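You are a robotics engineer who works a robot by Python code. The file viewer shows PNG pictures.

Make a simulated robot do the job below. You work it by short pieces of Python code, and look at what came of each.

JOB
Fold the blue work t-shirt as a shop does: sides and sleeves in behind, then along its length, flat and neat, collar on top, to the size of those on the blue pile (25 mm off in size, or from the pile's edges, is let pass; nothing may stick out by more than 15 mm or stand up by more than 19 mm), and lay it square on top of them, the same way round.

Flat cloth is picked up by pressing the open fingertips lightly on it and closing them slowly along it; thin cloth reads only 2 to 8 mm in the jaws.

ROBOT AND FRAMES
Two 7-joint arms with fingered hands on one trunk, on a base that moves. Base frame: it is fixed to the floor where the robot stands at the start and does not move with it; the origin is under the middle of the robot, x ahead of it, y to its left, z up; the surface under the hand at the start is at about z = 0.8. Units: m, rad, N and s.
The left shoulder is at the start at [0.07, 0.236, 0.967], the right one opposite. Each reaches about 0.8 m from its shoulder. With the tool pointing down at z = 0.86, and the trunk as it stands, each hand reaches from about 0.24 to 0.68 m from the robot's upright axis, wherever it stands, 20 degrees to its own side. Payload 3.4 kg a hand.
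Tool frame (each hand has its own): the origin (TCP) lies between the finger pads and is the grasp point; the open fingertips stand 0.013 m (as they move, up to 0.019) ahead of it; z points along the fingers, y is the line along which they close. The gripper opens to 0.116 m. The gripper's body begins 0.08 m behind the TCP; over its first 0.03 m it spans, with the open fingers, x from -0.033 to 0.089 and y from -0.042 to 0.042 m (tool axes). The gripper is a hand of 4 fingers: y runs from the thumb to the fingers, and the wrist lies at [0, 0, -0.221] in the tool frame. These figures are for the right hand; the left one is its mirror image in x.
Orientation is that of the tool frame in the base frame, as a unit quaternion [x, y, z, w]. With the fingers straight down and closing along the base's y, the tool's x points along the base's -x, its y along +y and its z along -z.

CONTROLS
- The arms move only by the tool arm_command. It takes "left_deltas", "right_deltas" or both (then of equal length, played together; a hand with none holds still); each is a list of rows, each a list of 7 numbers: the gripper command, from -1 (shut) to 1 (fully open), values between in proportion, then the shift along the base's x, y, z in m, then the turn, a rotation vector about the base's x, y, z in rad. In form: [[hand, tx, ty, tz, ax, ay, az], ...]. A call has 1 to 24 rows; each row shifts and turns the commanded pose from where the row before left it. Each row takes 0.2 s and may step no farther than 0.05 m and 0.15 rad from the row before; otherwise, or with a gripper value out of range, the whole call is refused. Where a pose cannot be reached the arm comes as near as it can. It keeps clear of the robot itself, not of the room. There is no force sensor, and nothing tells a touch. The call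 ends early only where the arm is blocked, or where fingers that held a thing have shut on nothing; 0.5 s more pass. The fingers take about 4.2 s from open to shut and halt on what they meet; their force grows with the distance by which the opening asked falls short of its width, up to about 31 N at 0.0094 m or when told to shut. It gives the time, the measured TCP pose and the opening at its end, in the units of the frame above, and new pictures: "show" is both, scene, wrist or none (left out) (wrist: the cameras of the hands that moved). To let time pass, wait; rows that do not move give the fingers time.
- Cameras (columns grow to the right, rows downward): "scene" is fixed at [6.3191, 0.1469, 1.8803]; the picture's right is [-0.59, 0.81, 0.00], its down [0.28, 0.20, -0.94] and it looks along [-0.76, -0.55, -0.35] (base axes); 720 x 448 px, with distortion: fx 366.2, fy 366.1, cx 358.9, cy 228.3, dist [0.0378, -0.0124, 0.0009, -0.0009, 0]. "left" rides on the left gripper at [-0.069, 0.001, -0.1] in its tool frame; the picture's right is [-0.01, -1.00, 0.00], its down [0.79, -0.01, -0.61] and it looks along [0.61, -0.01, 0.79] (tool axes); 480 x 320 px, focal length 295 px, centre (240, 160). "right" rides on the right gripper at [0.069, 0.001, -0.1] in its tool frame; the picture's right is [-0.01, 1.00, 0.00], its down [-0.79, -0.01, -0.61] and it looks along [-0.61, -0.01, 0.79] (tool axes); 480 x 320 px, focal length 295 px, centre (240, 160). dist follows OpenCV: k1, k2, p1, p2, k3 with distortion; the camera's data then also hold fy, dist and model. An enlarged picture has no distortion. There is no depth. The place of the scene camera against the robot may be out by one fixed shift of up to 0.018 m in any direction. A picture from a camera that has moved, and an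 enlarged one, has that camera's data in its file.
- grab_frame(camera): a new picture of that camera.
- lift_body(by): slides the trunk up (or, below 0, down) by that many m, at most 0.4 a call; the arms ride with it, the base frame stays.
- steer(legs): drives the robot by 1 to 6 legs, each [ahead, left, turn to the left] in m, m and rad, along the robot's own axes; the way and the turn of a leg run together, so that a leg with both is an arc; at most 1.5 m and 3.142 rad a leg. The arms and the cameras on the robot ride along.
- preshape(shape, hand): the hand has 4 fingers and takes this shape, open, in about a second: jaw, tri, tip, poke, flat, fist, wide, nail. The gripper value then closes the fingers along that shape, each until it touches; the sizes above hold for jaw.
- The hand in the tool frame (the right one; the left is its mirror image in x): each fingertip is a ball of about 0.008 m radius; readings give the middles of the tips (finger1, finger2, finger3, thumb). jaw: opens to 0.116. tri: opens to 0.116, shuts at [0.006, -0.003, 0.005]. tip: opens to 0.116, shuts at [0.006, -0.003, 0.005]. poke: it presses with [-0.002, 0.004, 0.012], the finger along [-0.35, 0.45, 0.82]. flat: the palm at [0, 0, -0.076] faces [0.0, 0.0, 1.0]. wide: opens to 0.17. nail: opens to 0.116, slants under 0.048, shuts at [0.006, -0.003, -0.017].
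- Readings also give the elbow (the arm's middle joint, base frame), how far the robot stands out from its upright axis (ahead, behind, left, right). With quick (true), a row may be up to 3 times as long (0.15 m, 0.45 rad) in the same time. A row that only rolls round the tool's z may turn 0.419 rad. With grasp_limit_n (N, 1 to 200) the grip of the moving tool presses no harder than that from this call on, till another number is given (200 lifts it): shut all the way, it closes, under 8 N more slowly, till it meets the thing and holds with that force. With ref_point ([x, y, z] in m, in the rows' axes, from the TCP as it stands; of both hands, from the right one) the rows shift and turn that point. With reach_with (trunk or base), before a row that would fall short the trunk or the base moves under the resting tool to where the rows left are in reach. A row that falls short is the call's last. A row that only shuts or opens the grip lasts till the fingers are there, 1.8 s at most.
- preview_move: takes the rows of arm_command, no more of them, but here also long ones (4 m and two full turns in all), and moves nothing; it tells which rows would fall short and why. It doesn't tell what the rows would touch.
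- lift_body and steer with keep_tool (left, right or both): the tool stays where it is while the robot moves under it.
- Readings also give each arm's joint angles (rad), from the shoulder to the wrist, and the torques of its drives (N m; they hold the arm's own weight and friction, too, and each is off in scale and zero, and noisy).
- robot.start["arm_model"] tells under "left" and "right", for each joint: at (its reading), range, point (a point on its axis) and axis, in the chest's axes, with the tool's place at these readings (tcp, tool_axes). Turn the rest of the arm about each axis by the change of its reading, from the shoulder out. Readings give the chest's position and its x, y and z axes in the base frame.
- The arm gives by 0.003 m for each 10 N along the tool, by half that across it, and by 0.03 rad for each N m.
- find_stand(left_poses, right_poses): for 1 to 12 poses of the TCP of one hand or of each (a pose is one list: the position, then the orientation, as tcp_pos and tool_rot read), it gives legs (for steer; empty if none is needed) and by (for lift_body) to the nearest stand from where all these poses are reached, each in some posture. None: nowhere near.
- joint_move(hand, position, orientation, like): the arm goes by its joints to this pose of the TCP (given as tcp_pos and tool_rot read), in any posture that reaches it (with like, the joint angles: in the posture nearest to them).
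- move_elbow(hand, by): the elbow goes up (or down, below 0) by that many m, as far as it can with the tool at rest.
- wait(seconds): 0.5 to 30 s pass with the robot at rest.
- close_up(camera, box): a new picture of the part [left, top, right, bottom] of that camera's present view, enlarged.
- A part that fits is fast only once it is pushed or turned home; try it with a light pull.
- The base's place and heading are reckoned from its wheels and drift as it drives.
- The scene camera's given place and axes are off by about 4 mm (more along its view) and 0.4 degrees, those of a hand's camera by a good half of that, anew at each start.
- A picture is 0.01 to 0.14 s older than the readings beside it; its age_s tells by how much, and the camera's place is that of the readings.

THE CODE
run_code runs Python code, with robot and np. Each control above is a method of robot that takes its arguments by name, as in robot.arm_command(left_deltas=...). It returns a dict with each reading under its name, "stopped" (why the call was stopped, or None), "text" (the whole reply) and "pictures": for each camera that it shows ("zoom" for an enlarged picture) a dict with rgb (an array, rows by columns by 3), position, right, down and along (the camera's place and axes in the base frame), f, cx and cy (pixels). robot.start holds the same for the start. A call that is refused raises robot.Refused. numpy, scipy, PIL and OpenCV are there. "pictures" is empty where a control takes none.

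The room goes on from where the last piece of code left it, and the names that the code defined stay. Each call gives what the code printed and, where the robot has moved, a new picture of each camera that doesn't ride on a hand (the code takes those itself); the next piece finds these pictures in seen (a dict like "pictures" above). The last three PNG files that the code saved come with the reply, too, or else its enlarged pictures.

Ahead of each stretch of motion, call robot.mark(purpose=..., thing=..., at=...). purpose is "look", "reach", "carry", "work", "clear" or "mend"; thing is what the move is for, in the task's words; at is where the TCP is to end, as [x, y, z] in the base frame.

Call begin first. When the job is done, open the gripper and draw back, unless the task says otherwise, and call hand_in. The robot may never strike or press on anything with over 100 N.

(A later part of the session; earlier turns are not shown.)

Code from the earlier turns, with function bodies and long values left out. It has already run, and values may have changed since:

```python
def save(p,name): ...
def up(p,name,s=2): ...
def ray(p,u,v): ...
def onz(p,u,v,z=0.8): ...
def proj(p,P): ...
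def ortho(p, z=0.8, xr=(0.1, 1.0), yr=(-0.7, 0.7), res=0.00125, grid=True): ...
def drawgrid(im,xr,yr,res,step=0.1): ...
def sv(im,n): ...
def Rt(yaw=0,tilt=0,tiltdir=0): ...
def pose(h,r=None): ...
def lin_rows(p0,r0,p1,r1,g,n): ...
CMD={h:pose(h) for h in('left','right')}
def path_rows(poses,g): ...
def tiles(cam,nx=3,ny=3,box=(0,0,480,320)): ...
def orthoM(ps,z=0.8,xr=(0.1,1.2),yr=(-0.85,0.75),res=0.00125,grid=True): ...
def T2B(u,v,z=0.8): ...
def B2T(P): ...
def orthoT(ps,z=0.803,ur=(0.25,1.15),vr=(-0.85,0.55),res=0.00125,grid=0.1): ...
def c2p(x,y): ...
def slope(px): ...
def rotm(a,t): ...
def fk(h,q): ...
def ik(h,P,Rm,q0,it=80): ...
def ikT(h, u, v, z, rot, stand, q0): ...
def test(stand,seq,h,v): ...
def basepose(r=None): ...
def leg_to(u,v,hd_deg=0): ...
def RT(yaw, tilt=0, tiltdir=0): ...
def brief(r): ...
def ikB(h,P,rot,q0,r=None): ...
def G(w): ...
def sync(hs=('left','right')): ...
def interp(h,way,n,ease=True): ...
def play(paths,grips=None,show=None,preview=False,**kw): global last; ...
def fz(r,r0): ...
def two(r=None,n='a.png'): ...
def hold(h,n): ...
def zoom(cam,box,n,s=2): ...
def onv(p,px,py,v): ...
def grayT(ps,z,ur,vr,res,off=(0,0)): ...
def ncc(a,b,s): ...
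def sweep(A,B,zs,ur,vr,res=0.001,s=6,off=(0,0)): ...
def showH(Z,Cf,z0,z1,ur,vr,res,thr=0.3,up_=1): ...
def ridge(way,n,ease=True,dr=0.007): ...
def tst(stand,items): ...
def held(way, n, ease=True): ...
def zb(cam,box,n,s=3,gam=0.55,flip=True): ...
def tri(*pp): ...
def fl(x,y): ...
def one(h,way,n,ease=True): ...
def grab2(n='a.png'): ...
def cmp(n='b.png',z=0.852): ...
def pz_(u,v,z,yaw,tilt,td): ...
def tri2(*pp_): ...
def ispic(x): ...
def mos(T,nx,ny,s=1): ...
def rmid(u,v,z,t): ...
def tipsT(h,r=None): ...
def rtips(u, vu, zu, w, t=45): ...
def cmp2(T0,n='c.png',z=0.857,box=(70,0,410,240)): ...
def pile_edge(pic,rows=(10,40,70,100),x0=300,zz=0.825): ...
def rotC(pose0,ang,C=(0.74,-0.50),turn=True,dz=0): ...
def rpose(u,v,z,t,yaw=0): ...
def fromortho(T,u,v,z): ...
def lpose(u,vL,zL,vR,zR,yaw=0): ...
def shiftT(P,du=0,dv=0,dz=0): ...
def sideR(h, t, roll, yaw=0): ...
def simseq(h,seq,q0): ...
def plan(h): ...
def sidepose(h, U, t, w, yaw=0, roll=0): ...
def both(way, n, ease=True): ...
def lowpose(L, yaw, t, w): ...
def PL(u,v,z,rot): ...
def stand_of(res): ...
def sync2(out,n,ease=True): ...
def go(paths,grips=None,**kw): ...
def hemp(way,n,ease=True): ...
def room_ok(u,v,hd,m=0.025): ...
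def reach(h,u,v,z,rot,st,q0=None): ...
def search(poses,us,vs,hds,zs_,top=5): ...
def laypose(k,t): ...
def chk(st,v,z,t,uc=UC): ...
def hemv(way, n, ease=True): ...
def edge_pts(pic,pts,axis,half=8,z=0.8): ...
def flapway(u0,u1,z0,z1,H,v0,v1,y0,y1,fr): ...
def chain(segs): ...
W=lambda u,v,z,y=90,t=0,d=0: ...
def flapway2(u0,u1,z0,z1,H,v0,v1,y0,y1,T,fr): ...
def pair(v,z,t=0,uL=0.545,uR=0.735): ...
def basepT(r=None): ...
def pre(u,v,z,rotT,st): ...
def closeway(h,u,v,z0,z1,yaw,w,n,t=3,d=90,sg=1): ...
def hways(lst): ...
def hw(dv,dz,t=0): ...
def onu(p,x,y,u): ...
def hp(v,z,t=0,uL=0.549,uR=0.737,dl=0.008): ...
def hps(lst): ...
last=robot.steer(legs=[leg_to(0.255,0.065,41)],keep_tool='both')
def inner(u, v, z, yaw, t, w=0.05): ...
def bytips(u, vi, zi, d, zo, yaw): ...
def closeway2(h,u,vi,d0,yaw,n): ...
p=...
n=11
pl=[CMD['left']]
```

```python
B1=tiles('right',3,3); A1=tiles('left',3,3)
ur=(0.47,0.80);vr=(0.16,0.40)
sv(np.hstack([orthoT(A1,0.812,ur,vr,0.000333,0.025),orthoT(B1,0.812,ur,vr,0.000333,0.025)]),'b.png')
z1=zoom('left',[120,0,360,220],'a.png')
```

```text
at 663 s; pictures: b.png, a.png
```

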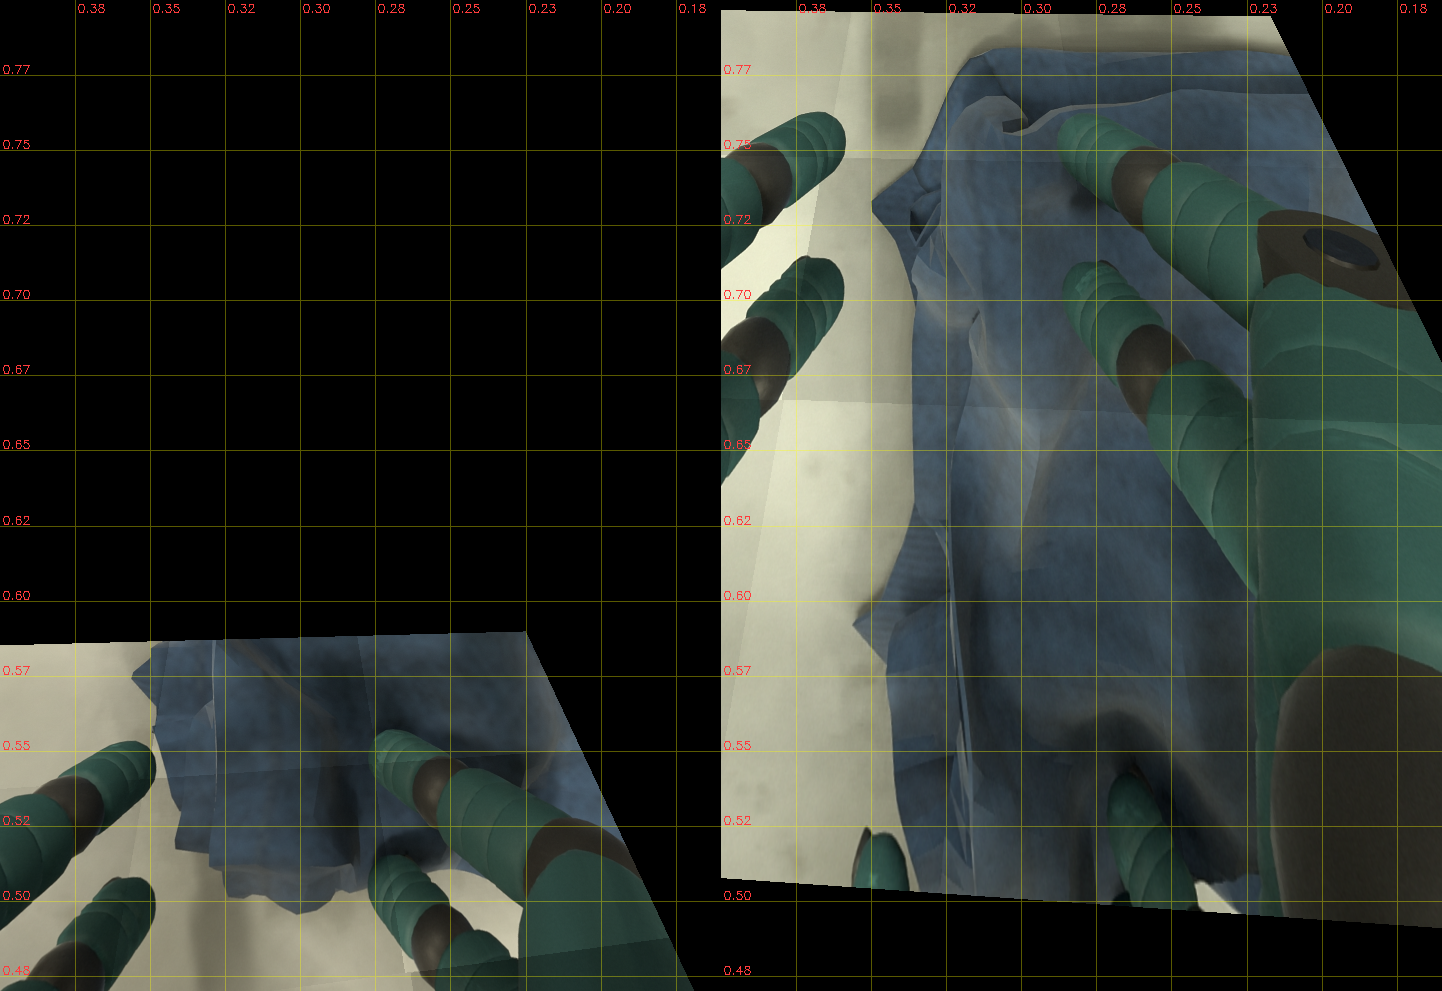

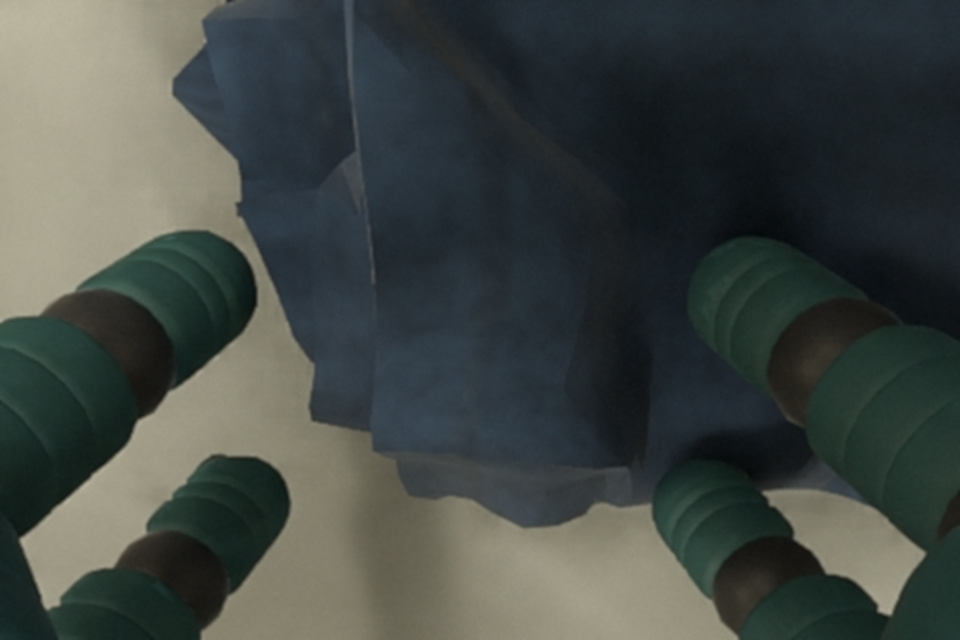

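```python
robot.mark(purpose='reach',thing='blue work t-shirt (both shoulders)',at=list(T2B(0.748,0.322,0.816)))
p1=chain([({'left':[bytips(0.540,0.272,0.850,0.073,0.85,0),bytips(0.538,0.289,0.848,0.073,0.842,0)],'right':[bytips(0.748,0.289,0.849,0.072,0.846,180),bytips(0.748,0.287,0.846,0.072,0.840,180)]},4,True)])
go(p1,{'left':G(0.057),'right':G(0.056)}); r0=last
p=sync2({'left':[bytips(0.538,0.289,0.8155,0.073,0.8075,0)],'right':[bytips(0.748,0.287,0.8155,0.072,0.8075,180)]},5)
go(p)
print(fz(last,r0)); print(tipsT('left'));print(tipsT('right'))
pp=grab2('a.png')
```

```text
every row is in reach
t 664.9 stopped None base [0.2473, 0.1102, 0.86] chest [0.2478, 0.1116, 1.1628]
left T [0.5378 0.3256 0.8499] w 0.0572 zaxis [ 0.002 -0.084 -0.996] xaxis [-1.    -0.001 -0.002] q [1.518, 0.384, -1.799, 1.857, -1.634, 1.288, -0.81] tq [10.36, 0.35, 6.36, -0.28, 0.13, -0.02, -0.06]
right T [0.7481 0.3237 0.8485] w 0.0554 zaxis [-0.002 -0.084 -0.996] xaxis [ 1.     0.002 -0.002] q [1.382, 0.445, -1.576, 1.292, -1.712, 1.524, 0.0] tq [15.75, -1.09, 6.56, 2.8, -0.01, 0.11, -0.11]
every row is in reach
t 666.4 stopped None base [0.2473, 0.1102, 0.86] chest [0.2472, 0.1114, 1.1629]
left T [0.5375 0.3255 0.8177] w 0.0569 zaxis [ 0.    -0.11  -0.994] xaxis [-1.     0.001 -0.   ] q [1.454, 0.377, -1.834, 1.808, -1.674, 1.227, -0.843] tq [9.19, -0.31, 5.04, -0.01, 0.25, -0.01, -0.06]
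right T [0.7476 0.3239 0.8175] w 0.0554 zaxis [-0.004 -0.11  -0.994] xaxis [ 1.     0.002 -0.004] q [1.337, 0.398, -1.604, 1.21, -1.733, 1.489, -0.026] tq [13.86, -0.8, 5.57, 3.03, 0.07, 0.05, -0.09]
{'left': 3.7, 'right': 3.9}
[[0.5566 0.3619 0.81  ]
 [0.5184 0.3616 0.8084]
 [0.5183 0.2877 0.8165]
 [0.5555 0.2886 0.8178]]
[[0.7664 0.2877 0.8169]
 [0.7291 0.2874 0.8182]
 [0.7288 0.3594 0.8094]
 [0.7651 0.3592 0.8089]]
at 666 s; pictures: scene, a.png
```

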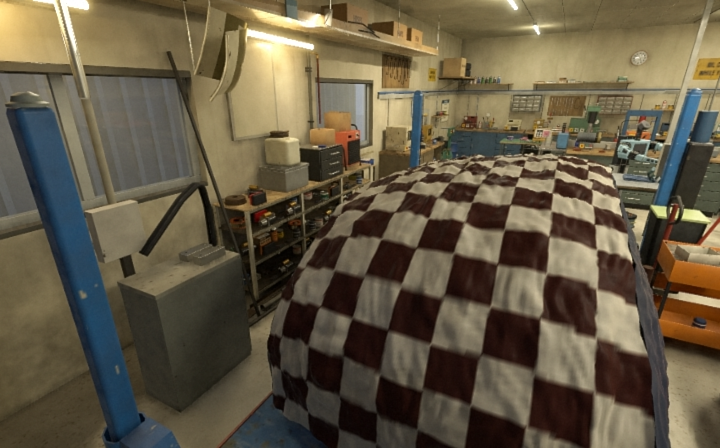

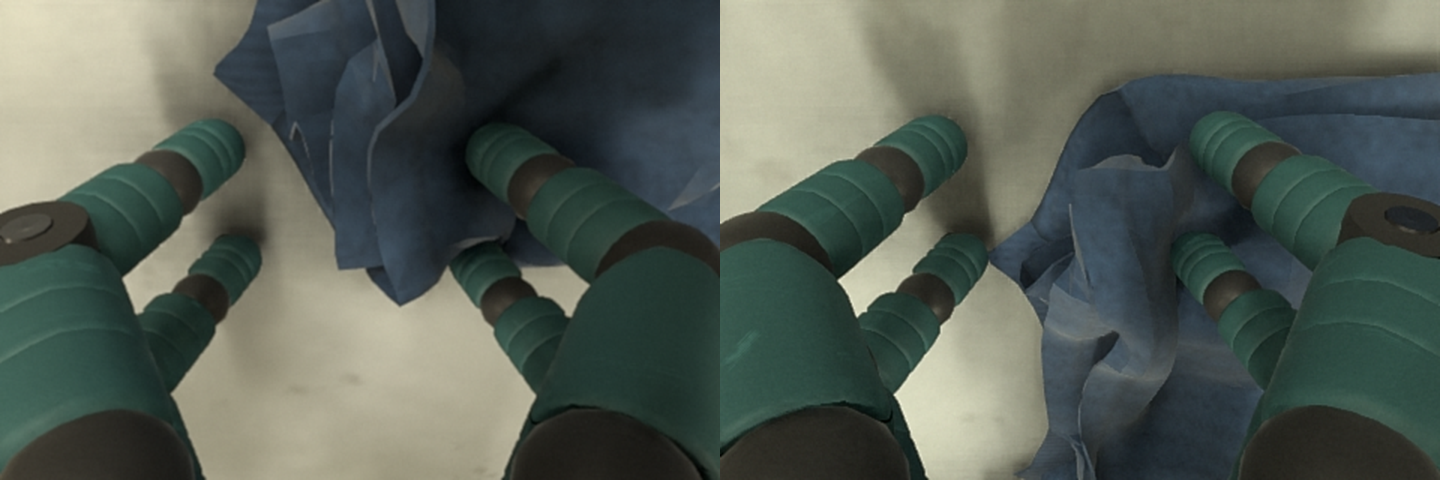

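```python
n=14
def closeway2(h,u,vi,d0,yaw,n,zo=0.806):
    out=[CMD[h]]
    for i in range(1,n+1):
        d=max(0.023,d0-0.0055*max(0,i-1.5))
        out.append(bytips(u,vi,min(0.8148,zo+0.18*d),d,zo,yaw))
    g=[G(max(0,d0-0.016-0.0055*i)) for i in range(1,n+1)]
    return out,g
pl,gl=closeway2('left',0.538,0.288,0.073,0,n)
pr,gr=closeway2('right',0.748,0.287,0.072,180,n)
go({'left':pl,'right':pr},{'left':gl,'right':gr})
print(fz(last,r0)); print(tipsT('left'));print(tipsT('right'))
pp=grab2('a.png')
zs_=zoom('scene',[626,165,666,190],'c.png',2)
```

```text
every row is in reach
t 669.5 stopped None base [0.2473, 0.1102, 0.86] chest [0.2467, 0.1116, 1.1629]
left T [0.5377 0.3005 0.8152] w 0.018 zaxis [ 0.003 -0.18  -0.984] xaxis [-1.    -0.001 -0.003] q [1.417, 0.36, -1.815, 1.806, -1.653, 1.192, -0.836] tq [7.98, -1.53, 4.25, 0.59, 0.3, -0.11, -0.05]
right T [0.747  0.3001 0.8148] w 0.0151 zaxis [ 0.002 -0.182 -0.983] xaxis [1.    0.003 0.001] q [1.339, 0.426, -1.627, 1.25, -1.731, 1.543, -0.012] tq [13.25, 0.23, 4.92, 2.45, -0.13, 0.38, -0.1]
{'left': 6.3, 'right': 5.9}
[[0.5571 0.3068 0.8145]
 [0.5188 0.3077 0.8133]
 [0.5192 0.2927 0.8159]
 [0.5553 0.2893 0.8161]]
[[0.766  0.2994 0.8173]
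 [0.7286 0.2907 0.8149]
 [0.7274 0.3077 0.8118]
 [0.7651 0.3075 0.812 ]]
at 670 s; pictures: scene, a.png, c.png
```

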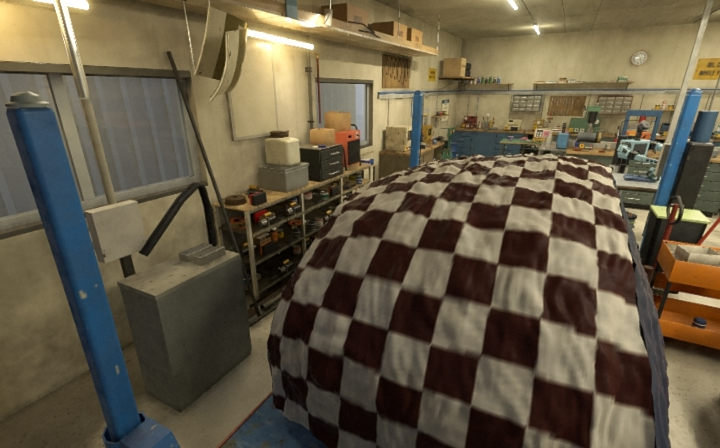

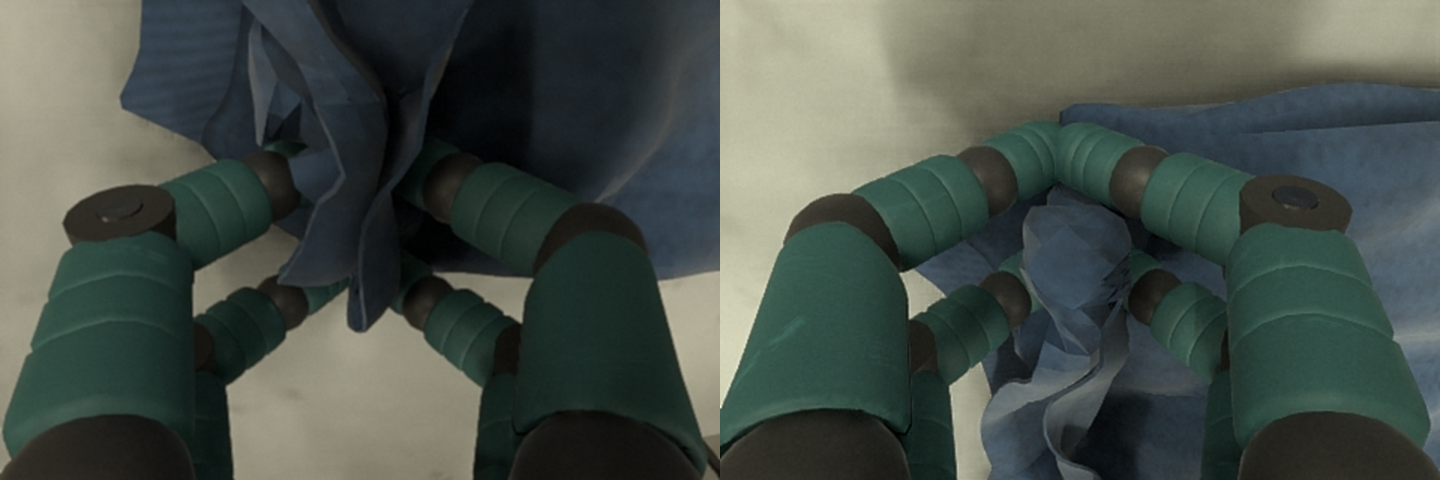

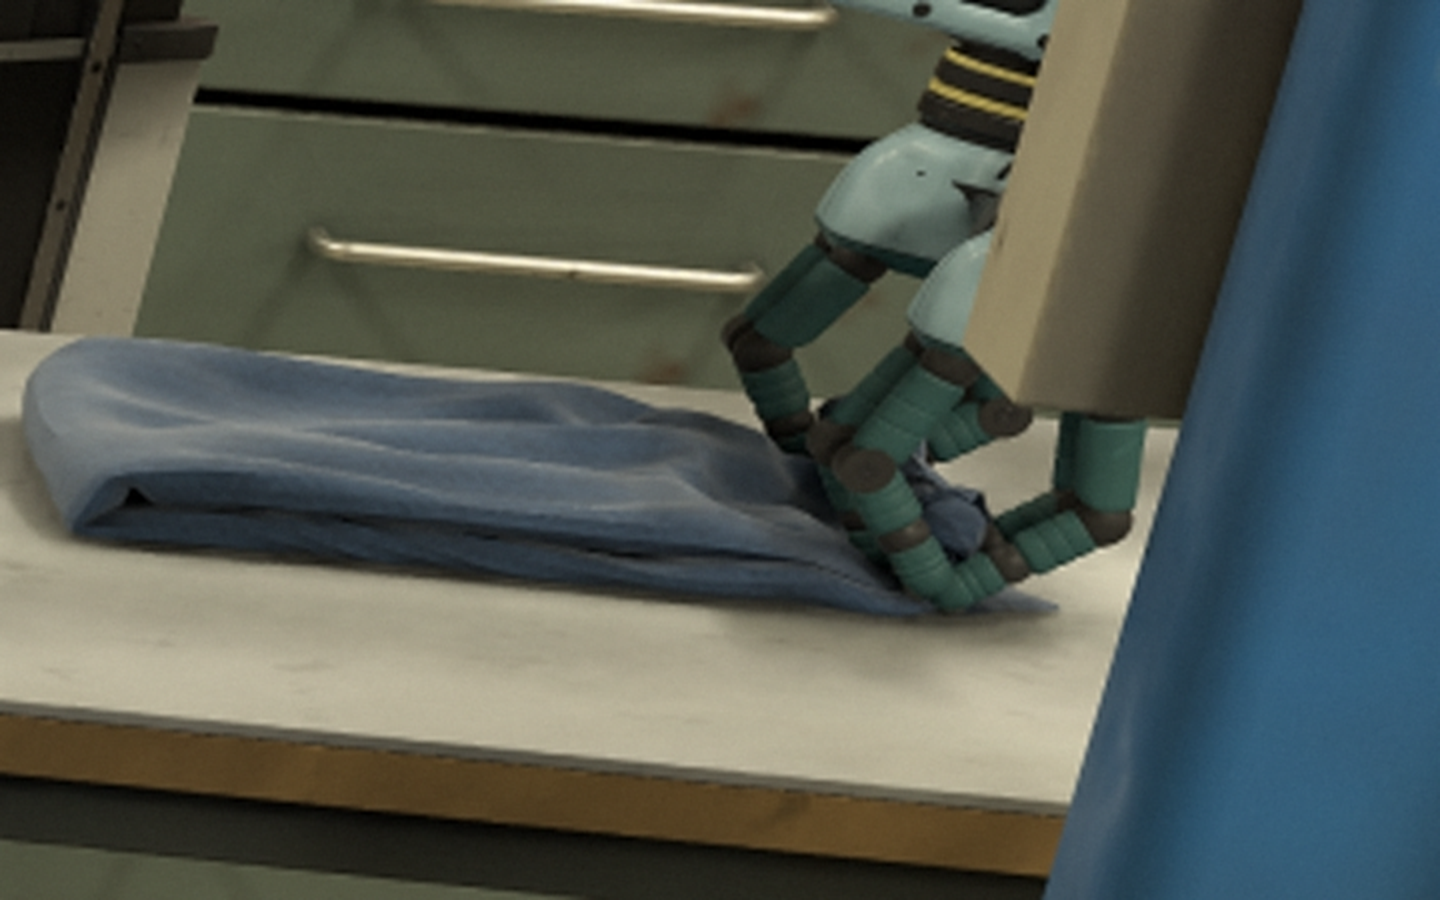

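```python
L1=CMD['left'];R1=CMD['right']
p=sync2({'left':[shiftT(L1,0,-0.008,0.028)],'right':[shiftT(R1,0,-0.008,0.028)]},4)
go(p)
pp=grab2('a.png')
zs_=zoom('scene',[626,165,666,190],'c.png',2)
```

```text
every row is in reach
t 672.0 stopped None base [0.2473, 0.1102, 0.86] chest [0.2478, 0.1116, 1.1628]
left T [0.5376 0.2918 0.8409] w 0.018 zaxis [-0.002 -0.177 -0.984] xaxis [-1.    -0.001  0.003] q [1.457, 0.354, -1.777, 1.847, -1.614, 1.239, -0.801] tq [11.12, -0.37, 6.91, 0.46, 0.21, -0.17, -0.06]
right T [0.7476 0.2914 0.8408] w 0.0148 zaxis [ 0.002 -0.18  -0.984] xaxis [1.    0.003 0.001] q [1.379, 0.482, -1.607, 1.34, -1.71, 1.59, 0.016] tq [15.91, -1.09, 6.8, 2.41, 0.07, 0.37, -0.12]
at 672 s; pictures: scene, a.png, c.png
```

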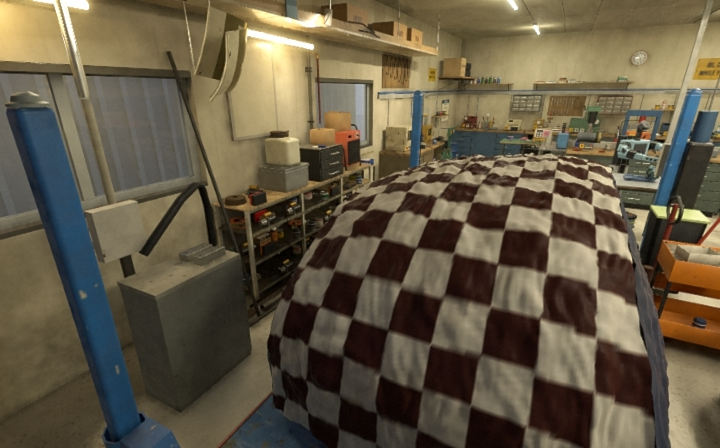

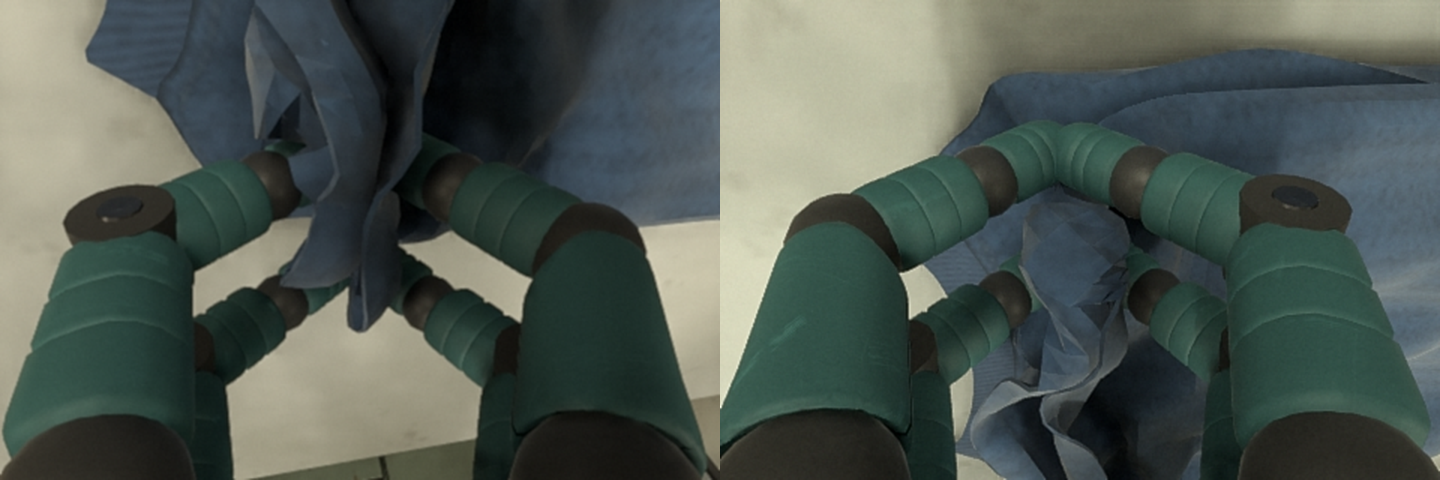

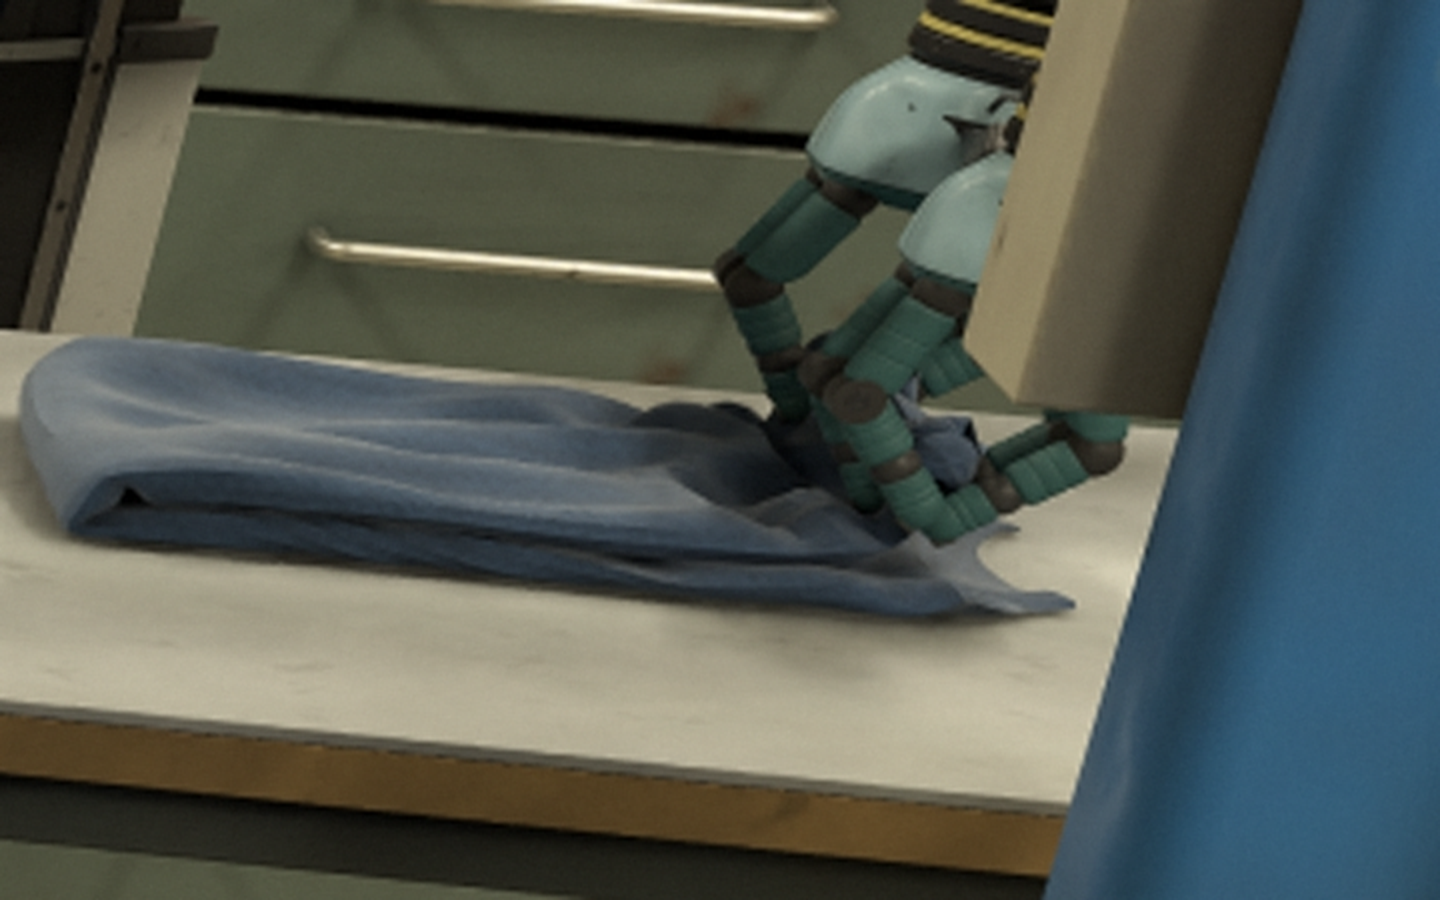

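```python
brief(last)
robot.mark(purpose='mend',thing='blue work t-shirt (deeper pinch at both shoulders)',at=list(T2B(0.752,0.30,0.816)))
p=sync2({'left':[bytips(0.539,0.262,0.836,0.022,0.835,0),bytips(0.539,0.260,0.8185,0.022,0.821,0)],
         'right':[bytips(0.751,0.262,0.836,0.022,0.835,180),bytips(0.751,0.260,0.8185,0.022,0.821,180)]},5)
n=14; g=[-1]*5
for i in range(1,n+1):
    d=min(0.084,0.02+0.0055*max(0,i-2))
    p['left'].append(bytips(0.539,0.260,0.8205,d,0.8205+0.14*d,0)); p['right'].append(bytips(0.751,0.260,0.8205,d,0.8205+0.14*d,180))
    g.append(G(min(0.068,0.016+0.0055*i)))
go(p,{'left':g,'right':g})
print(tipsT('left'));print(tipsT('right'))
pp=grab2('a.png')
zs_=zoom('scene',[626,165,666,190],'c.png',2)
```

```text
t 672.0 stopped None base [0.2473, 0.1102, 0.86] chest [0.2478, 0.1116, 1.1628]
left T [0.5376 0.2918 0.8409] w 0.018 zaxis [-0.002 -0.177 -0.984] xaxis [-1.    -0.001  0.003] q [1.457, 0.354, -1.777, 1.847, -1.614, 1.239, -0.801] tq [11.12, -0.37, 6.91, 0.46, 0.21, -0.17, -0.06]
right T [0.7476 0.2914 0.8408] w 0.0148 zaxis [ 0.002 -0.18  -0.984] xaxis [1.    0.003 0.001] q [1.379, 0.482, -1.607, 1.34, -1.71, 1.59, 0.016] tq [15.91, -1.09, 6.8, 2.41, 0.07, 0.37, -0.12]
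every row is in reach
t 677.2 stopped None base [0.2473, 0.1102, 0.86] chest [0.2479, 0.111, 1.1628]
left T [0.5386 0.2997 0.8314] w 0.0385 zaxis [-0.     0.138 -0.99 ] xaxis [-1.    -0.001  0.   ] q [1.539, 0.164, -1.888, 1.833, -1.77, 1.384, -0.572] tq [10.2, -0.39, 6.4, -0.17, -0.02, 0.12, -0.06]
right T [0.7504 0.3008 0.8318] w 0.0677 zaxis [-0.003  0.14  -0.99 ] xaxis [ 1.     0.005 -0.002] q [1.299, 0.705, -1.543, 1.59, -1.789, 1.285, 0.038] tq [14.15, -0.53, 7.24, 3.25, -0.03, -0.26, -0.09]
[[0.5575 0.3255 0.831 ]
 [0.5196 0.3246 0.8306]
 [0.5193 0.2773 0.8242]
 [0.5577 0.2711 0.8221]]
[[0.77   0.2602 0.8208]
 [0.7309 0.2595 0.8216]
 [0.7312 0.3429 0.8324]
 [0.7685 0.343  0.8329]]
at 678 s; pictures: scene, a.png, c.png
```

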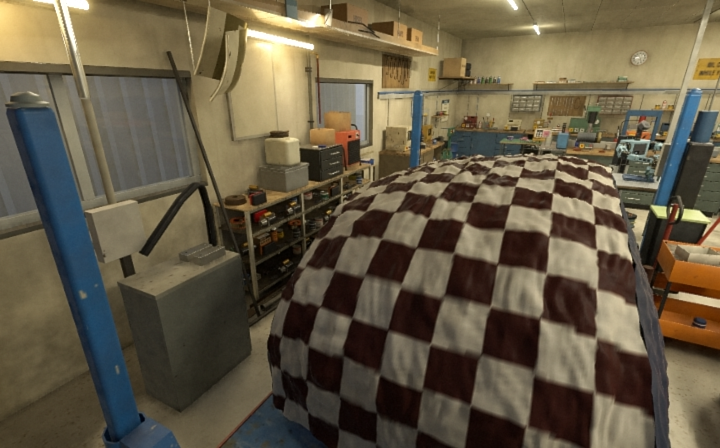

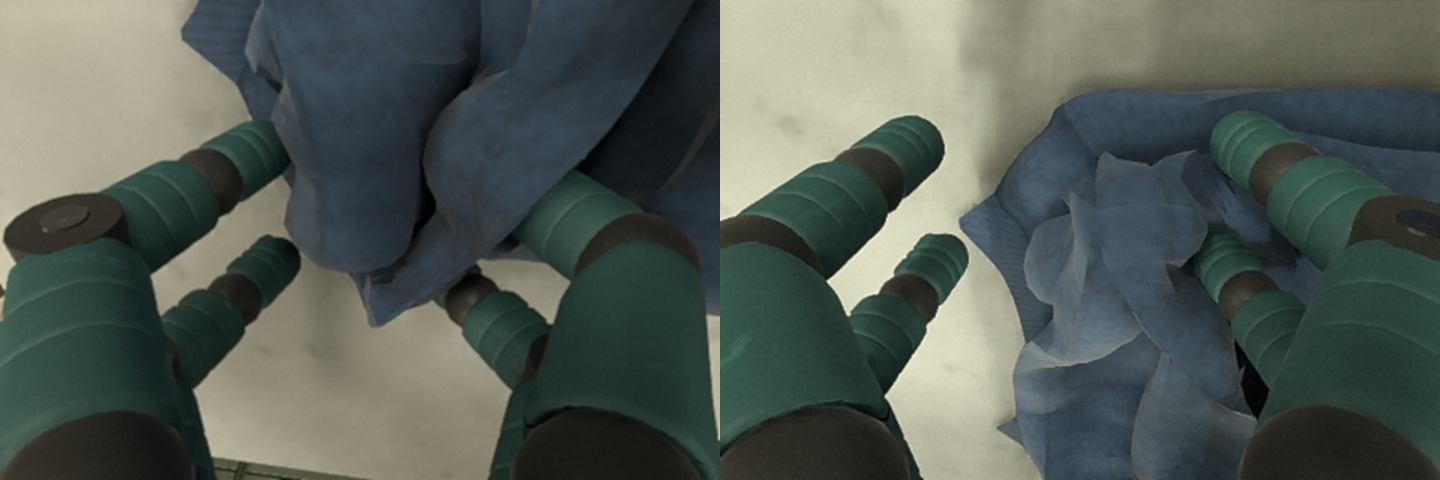

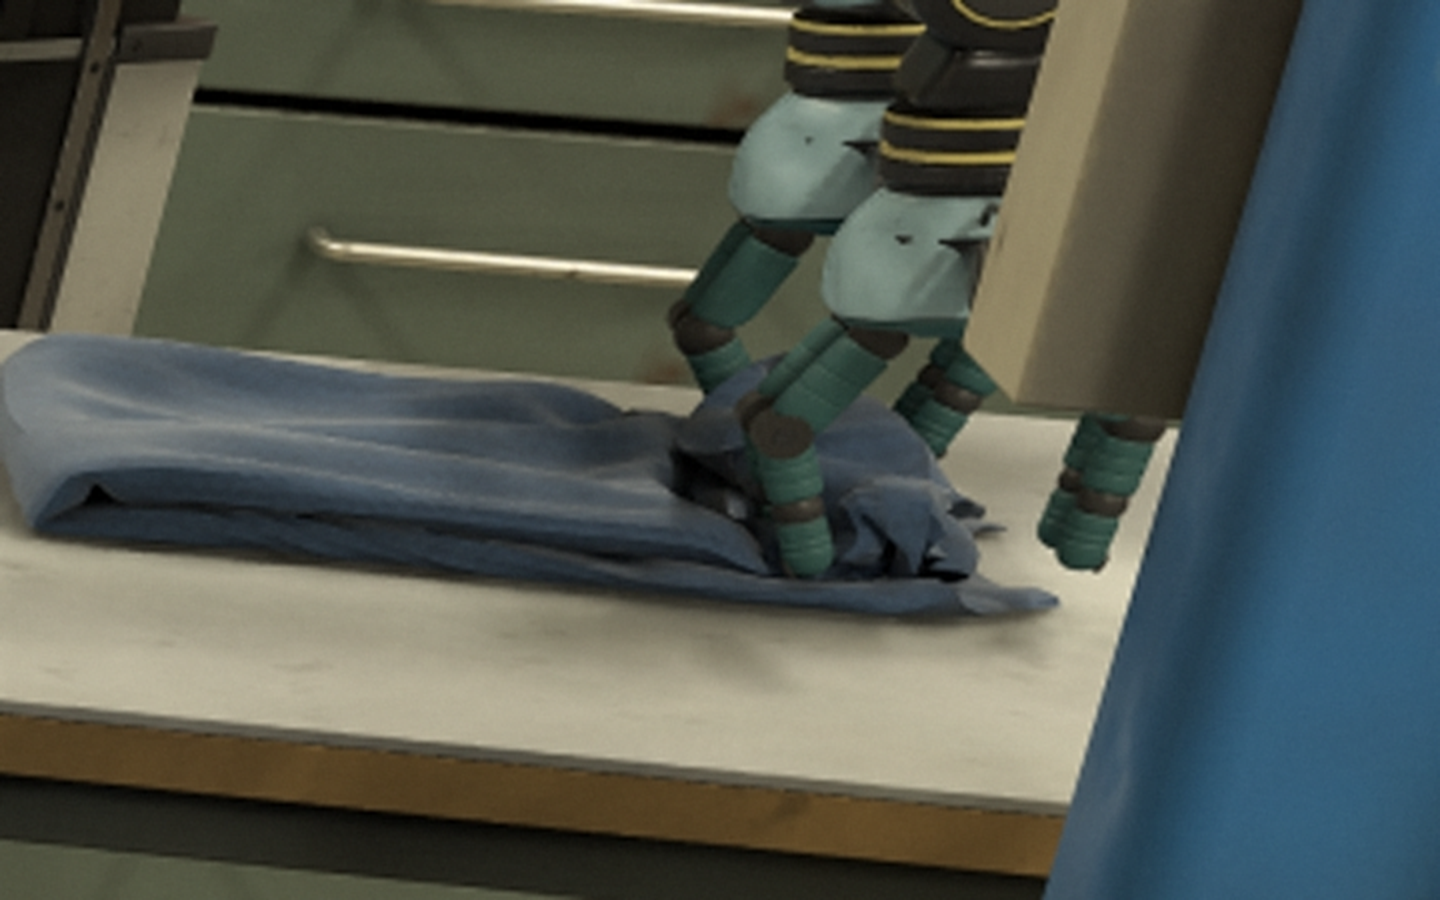

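```python
brief(last)
z1=zoom('left',[120,0,440,240],'a.png')
z2=zoom('right',[140,40,420,320],'b.png',3)
zs_=zoom('scene',[606,150,676,194],'c.png',2)
```

```text
t 677.2 stopped None base [0.2473, 0.1102, 0.86] chest [0.2479, 0.111, 1.1628]
left T [0.5386 0.2997 0.8314] w 0.0385 zaxis [-0.     0.138 -0.99 ] xaxis [-1.    -0.001  0.   ] q [1.539, 0.164, -1.888, 1.833, -1.77, 1.384, -0.572] tq [10.2, -0.39, 6.4, -0.17, -0.02, 0.12, -0.06]
right T [0.7504 0.3008 0.8318] w 0.0677 zaxis [-0.003  0.14  -0.99 ] xaxis [ 1.     0.005 -0.002] q [1.299, 0.705, -1.543, 1.59, -1.789, 1.285, 0.038] tq [14.15, -0.53, 7.24, 3.25, -0.03, -0.26, -0.09]
at 682 s; pictures: a.png, b.png, c.png
```

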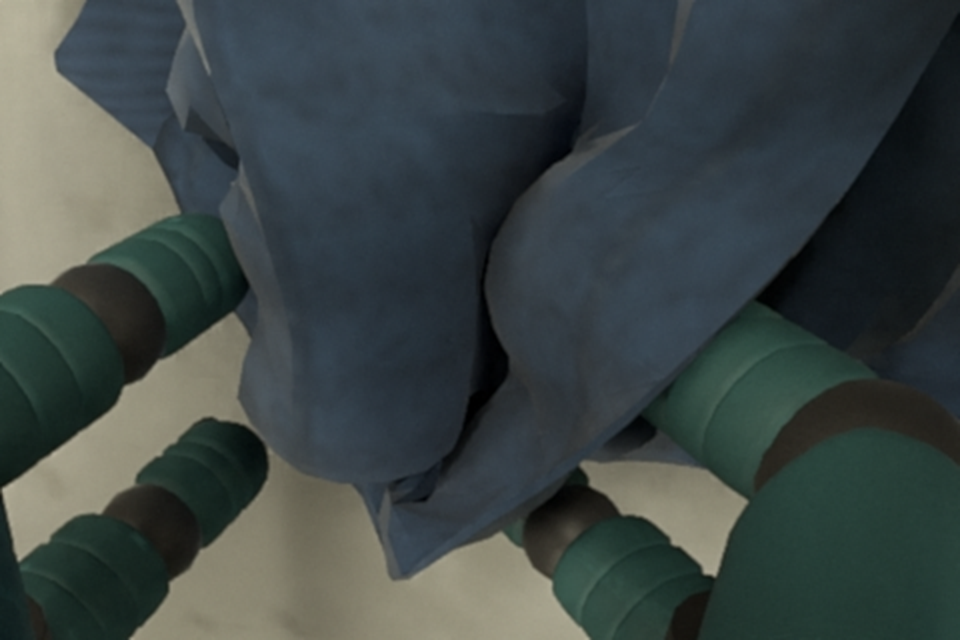

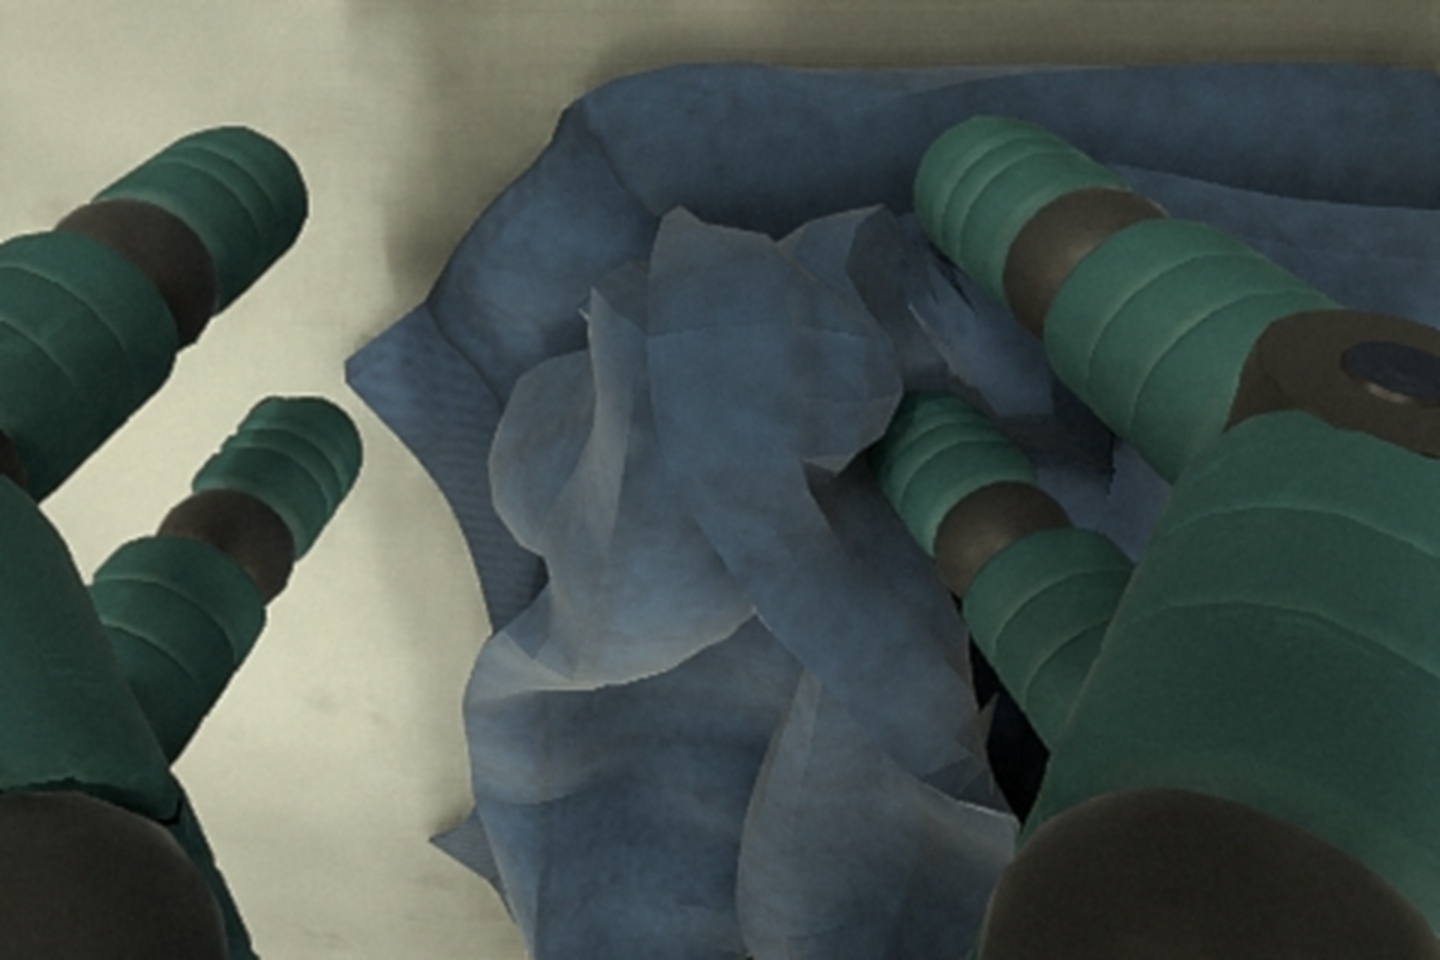

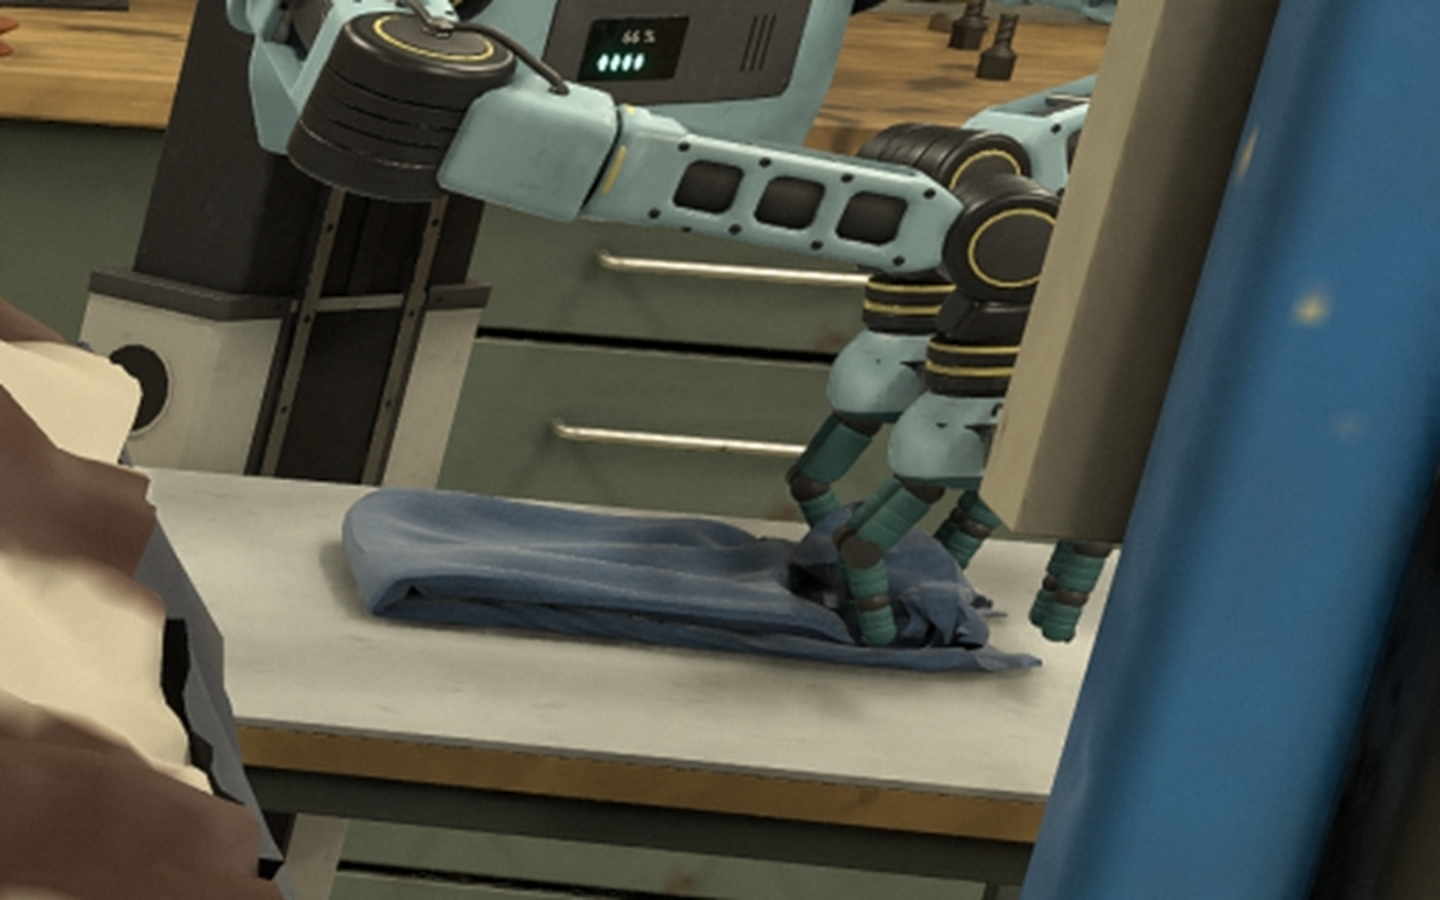

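```python
def inn(u,v,z,yaw,t,w):
    return inner(u,v,z,yaw,t,w)
p=chain([({'left':[inn(0.546,0.276,0.827,0,14,0.05)],'right':[inn(0.736,0.264,0.826,180,14,0.06)]},3,False),
         ({'left':[inn(0.552,0.30,0.826,0,14,0.06),inn(0.552,0.352,0.823,0,14,0.06)],'right':[inn(0.730,0.29,0.826,180,14,0.06),inn(0.730,0.352,0.823,180,14,0.06)]},9,False),
         ({'left':[inn(0.55,0.352,0.865,0,10,0.06),inn(0.545,0.27,0.885,0,5,0.06)],'right':[inn(0.732,0.352,0.865,180,10,0.06),inn(0.738,0.27,0.885,180,5,0.06)]},6,True)])
g=[G(0.045+0.002*min(i,8)) for i in range(18)]
go(p,{'left':g,'right':G(0.061)})
pp=grab2('a.png')
zs_=zoom('scene',[606,150,676,194],'c.png',2)
z2=zoom('right',[130,0,400,320],'b.png',3)
```

```text
every row is in reach
t 689.9 stopped None base [0.2473, 0.1102, 0.86] chest [0.2481, 0.1109, 1.163]
left T [0.5446 0.3062 0.893 ] w 0.0605 zaxis [ 0.     0.088 -0.996] xaxis [-1.    -0.003 -0.   ] q [1.651, 0.229, -1.789, 1.871, -1.613, 1.426, -0.642] tq [10.27, 0.02, 6.89, -0.51, 0.12, 0.03, 0.01]
right T [0.7378 0.3085 0.8932] w 0.0605 zaxis [-0.002  0.088 -0.996] xaxis [ 1.     0.001 -0.002] q [1.396, 0.663, -1.489, 1.614, -1.717, 1.463, 0.094] tq [14.78, 0.09, 7.27, 3.22, 0.1, 0.04, -0.11]
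at 690 s; pictures: scene, a.png, c.png, b.png
```

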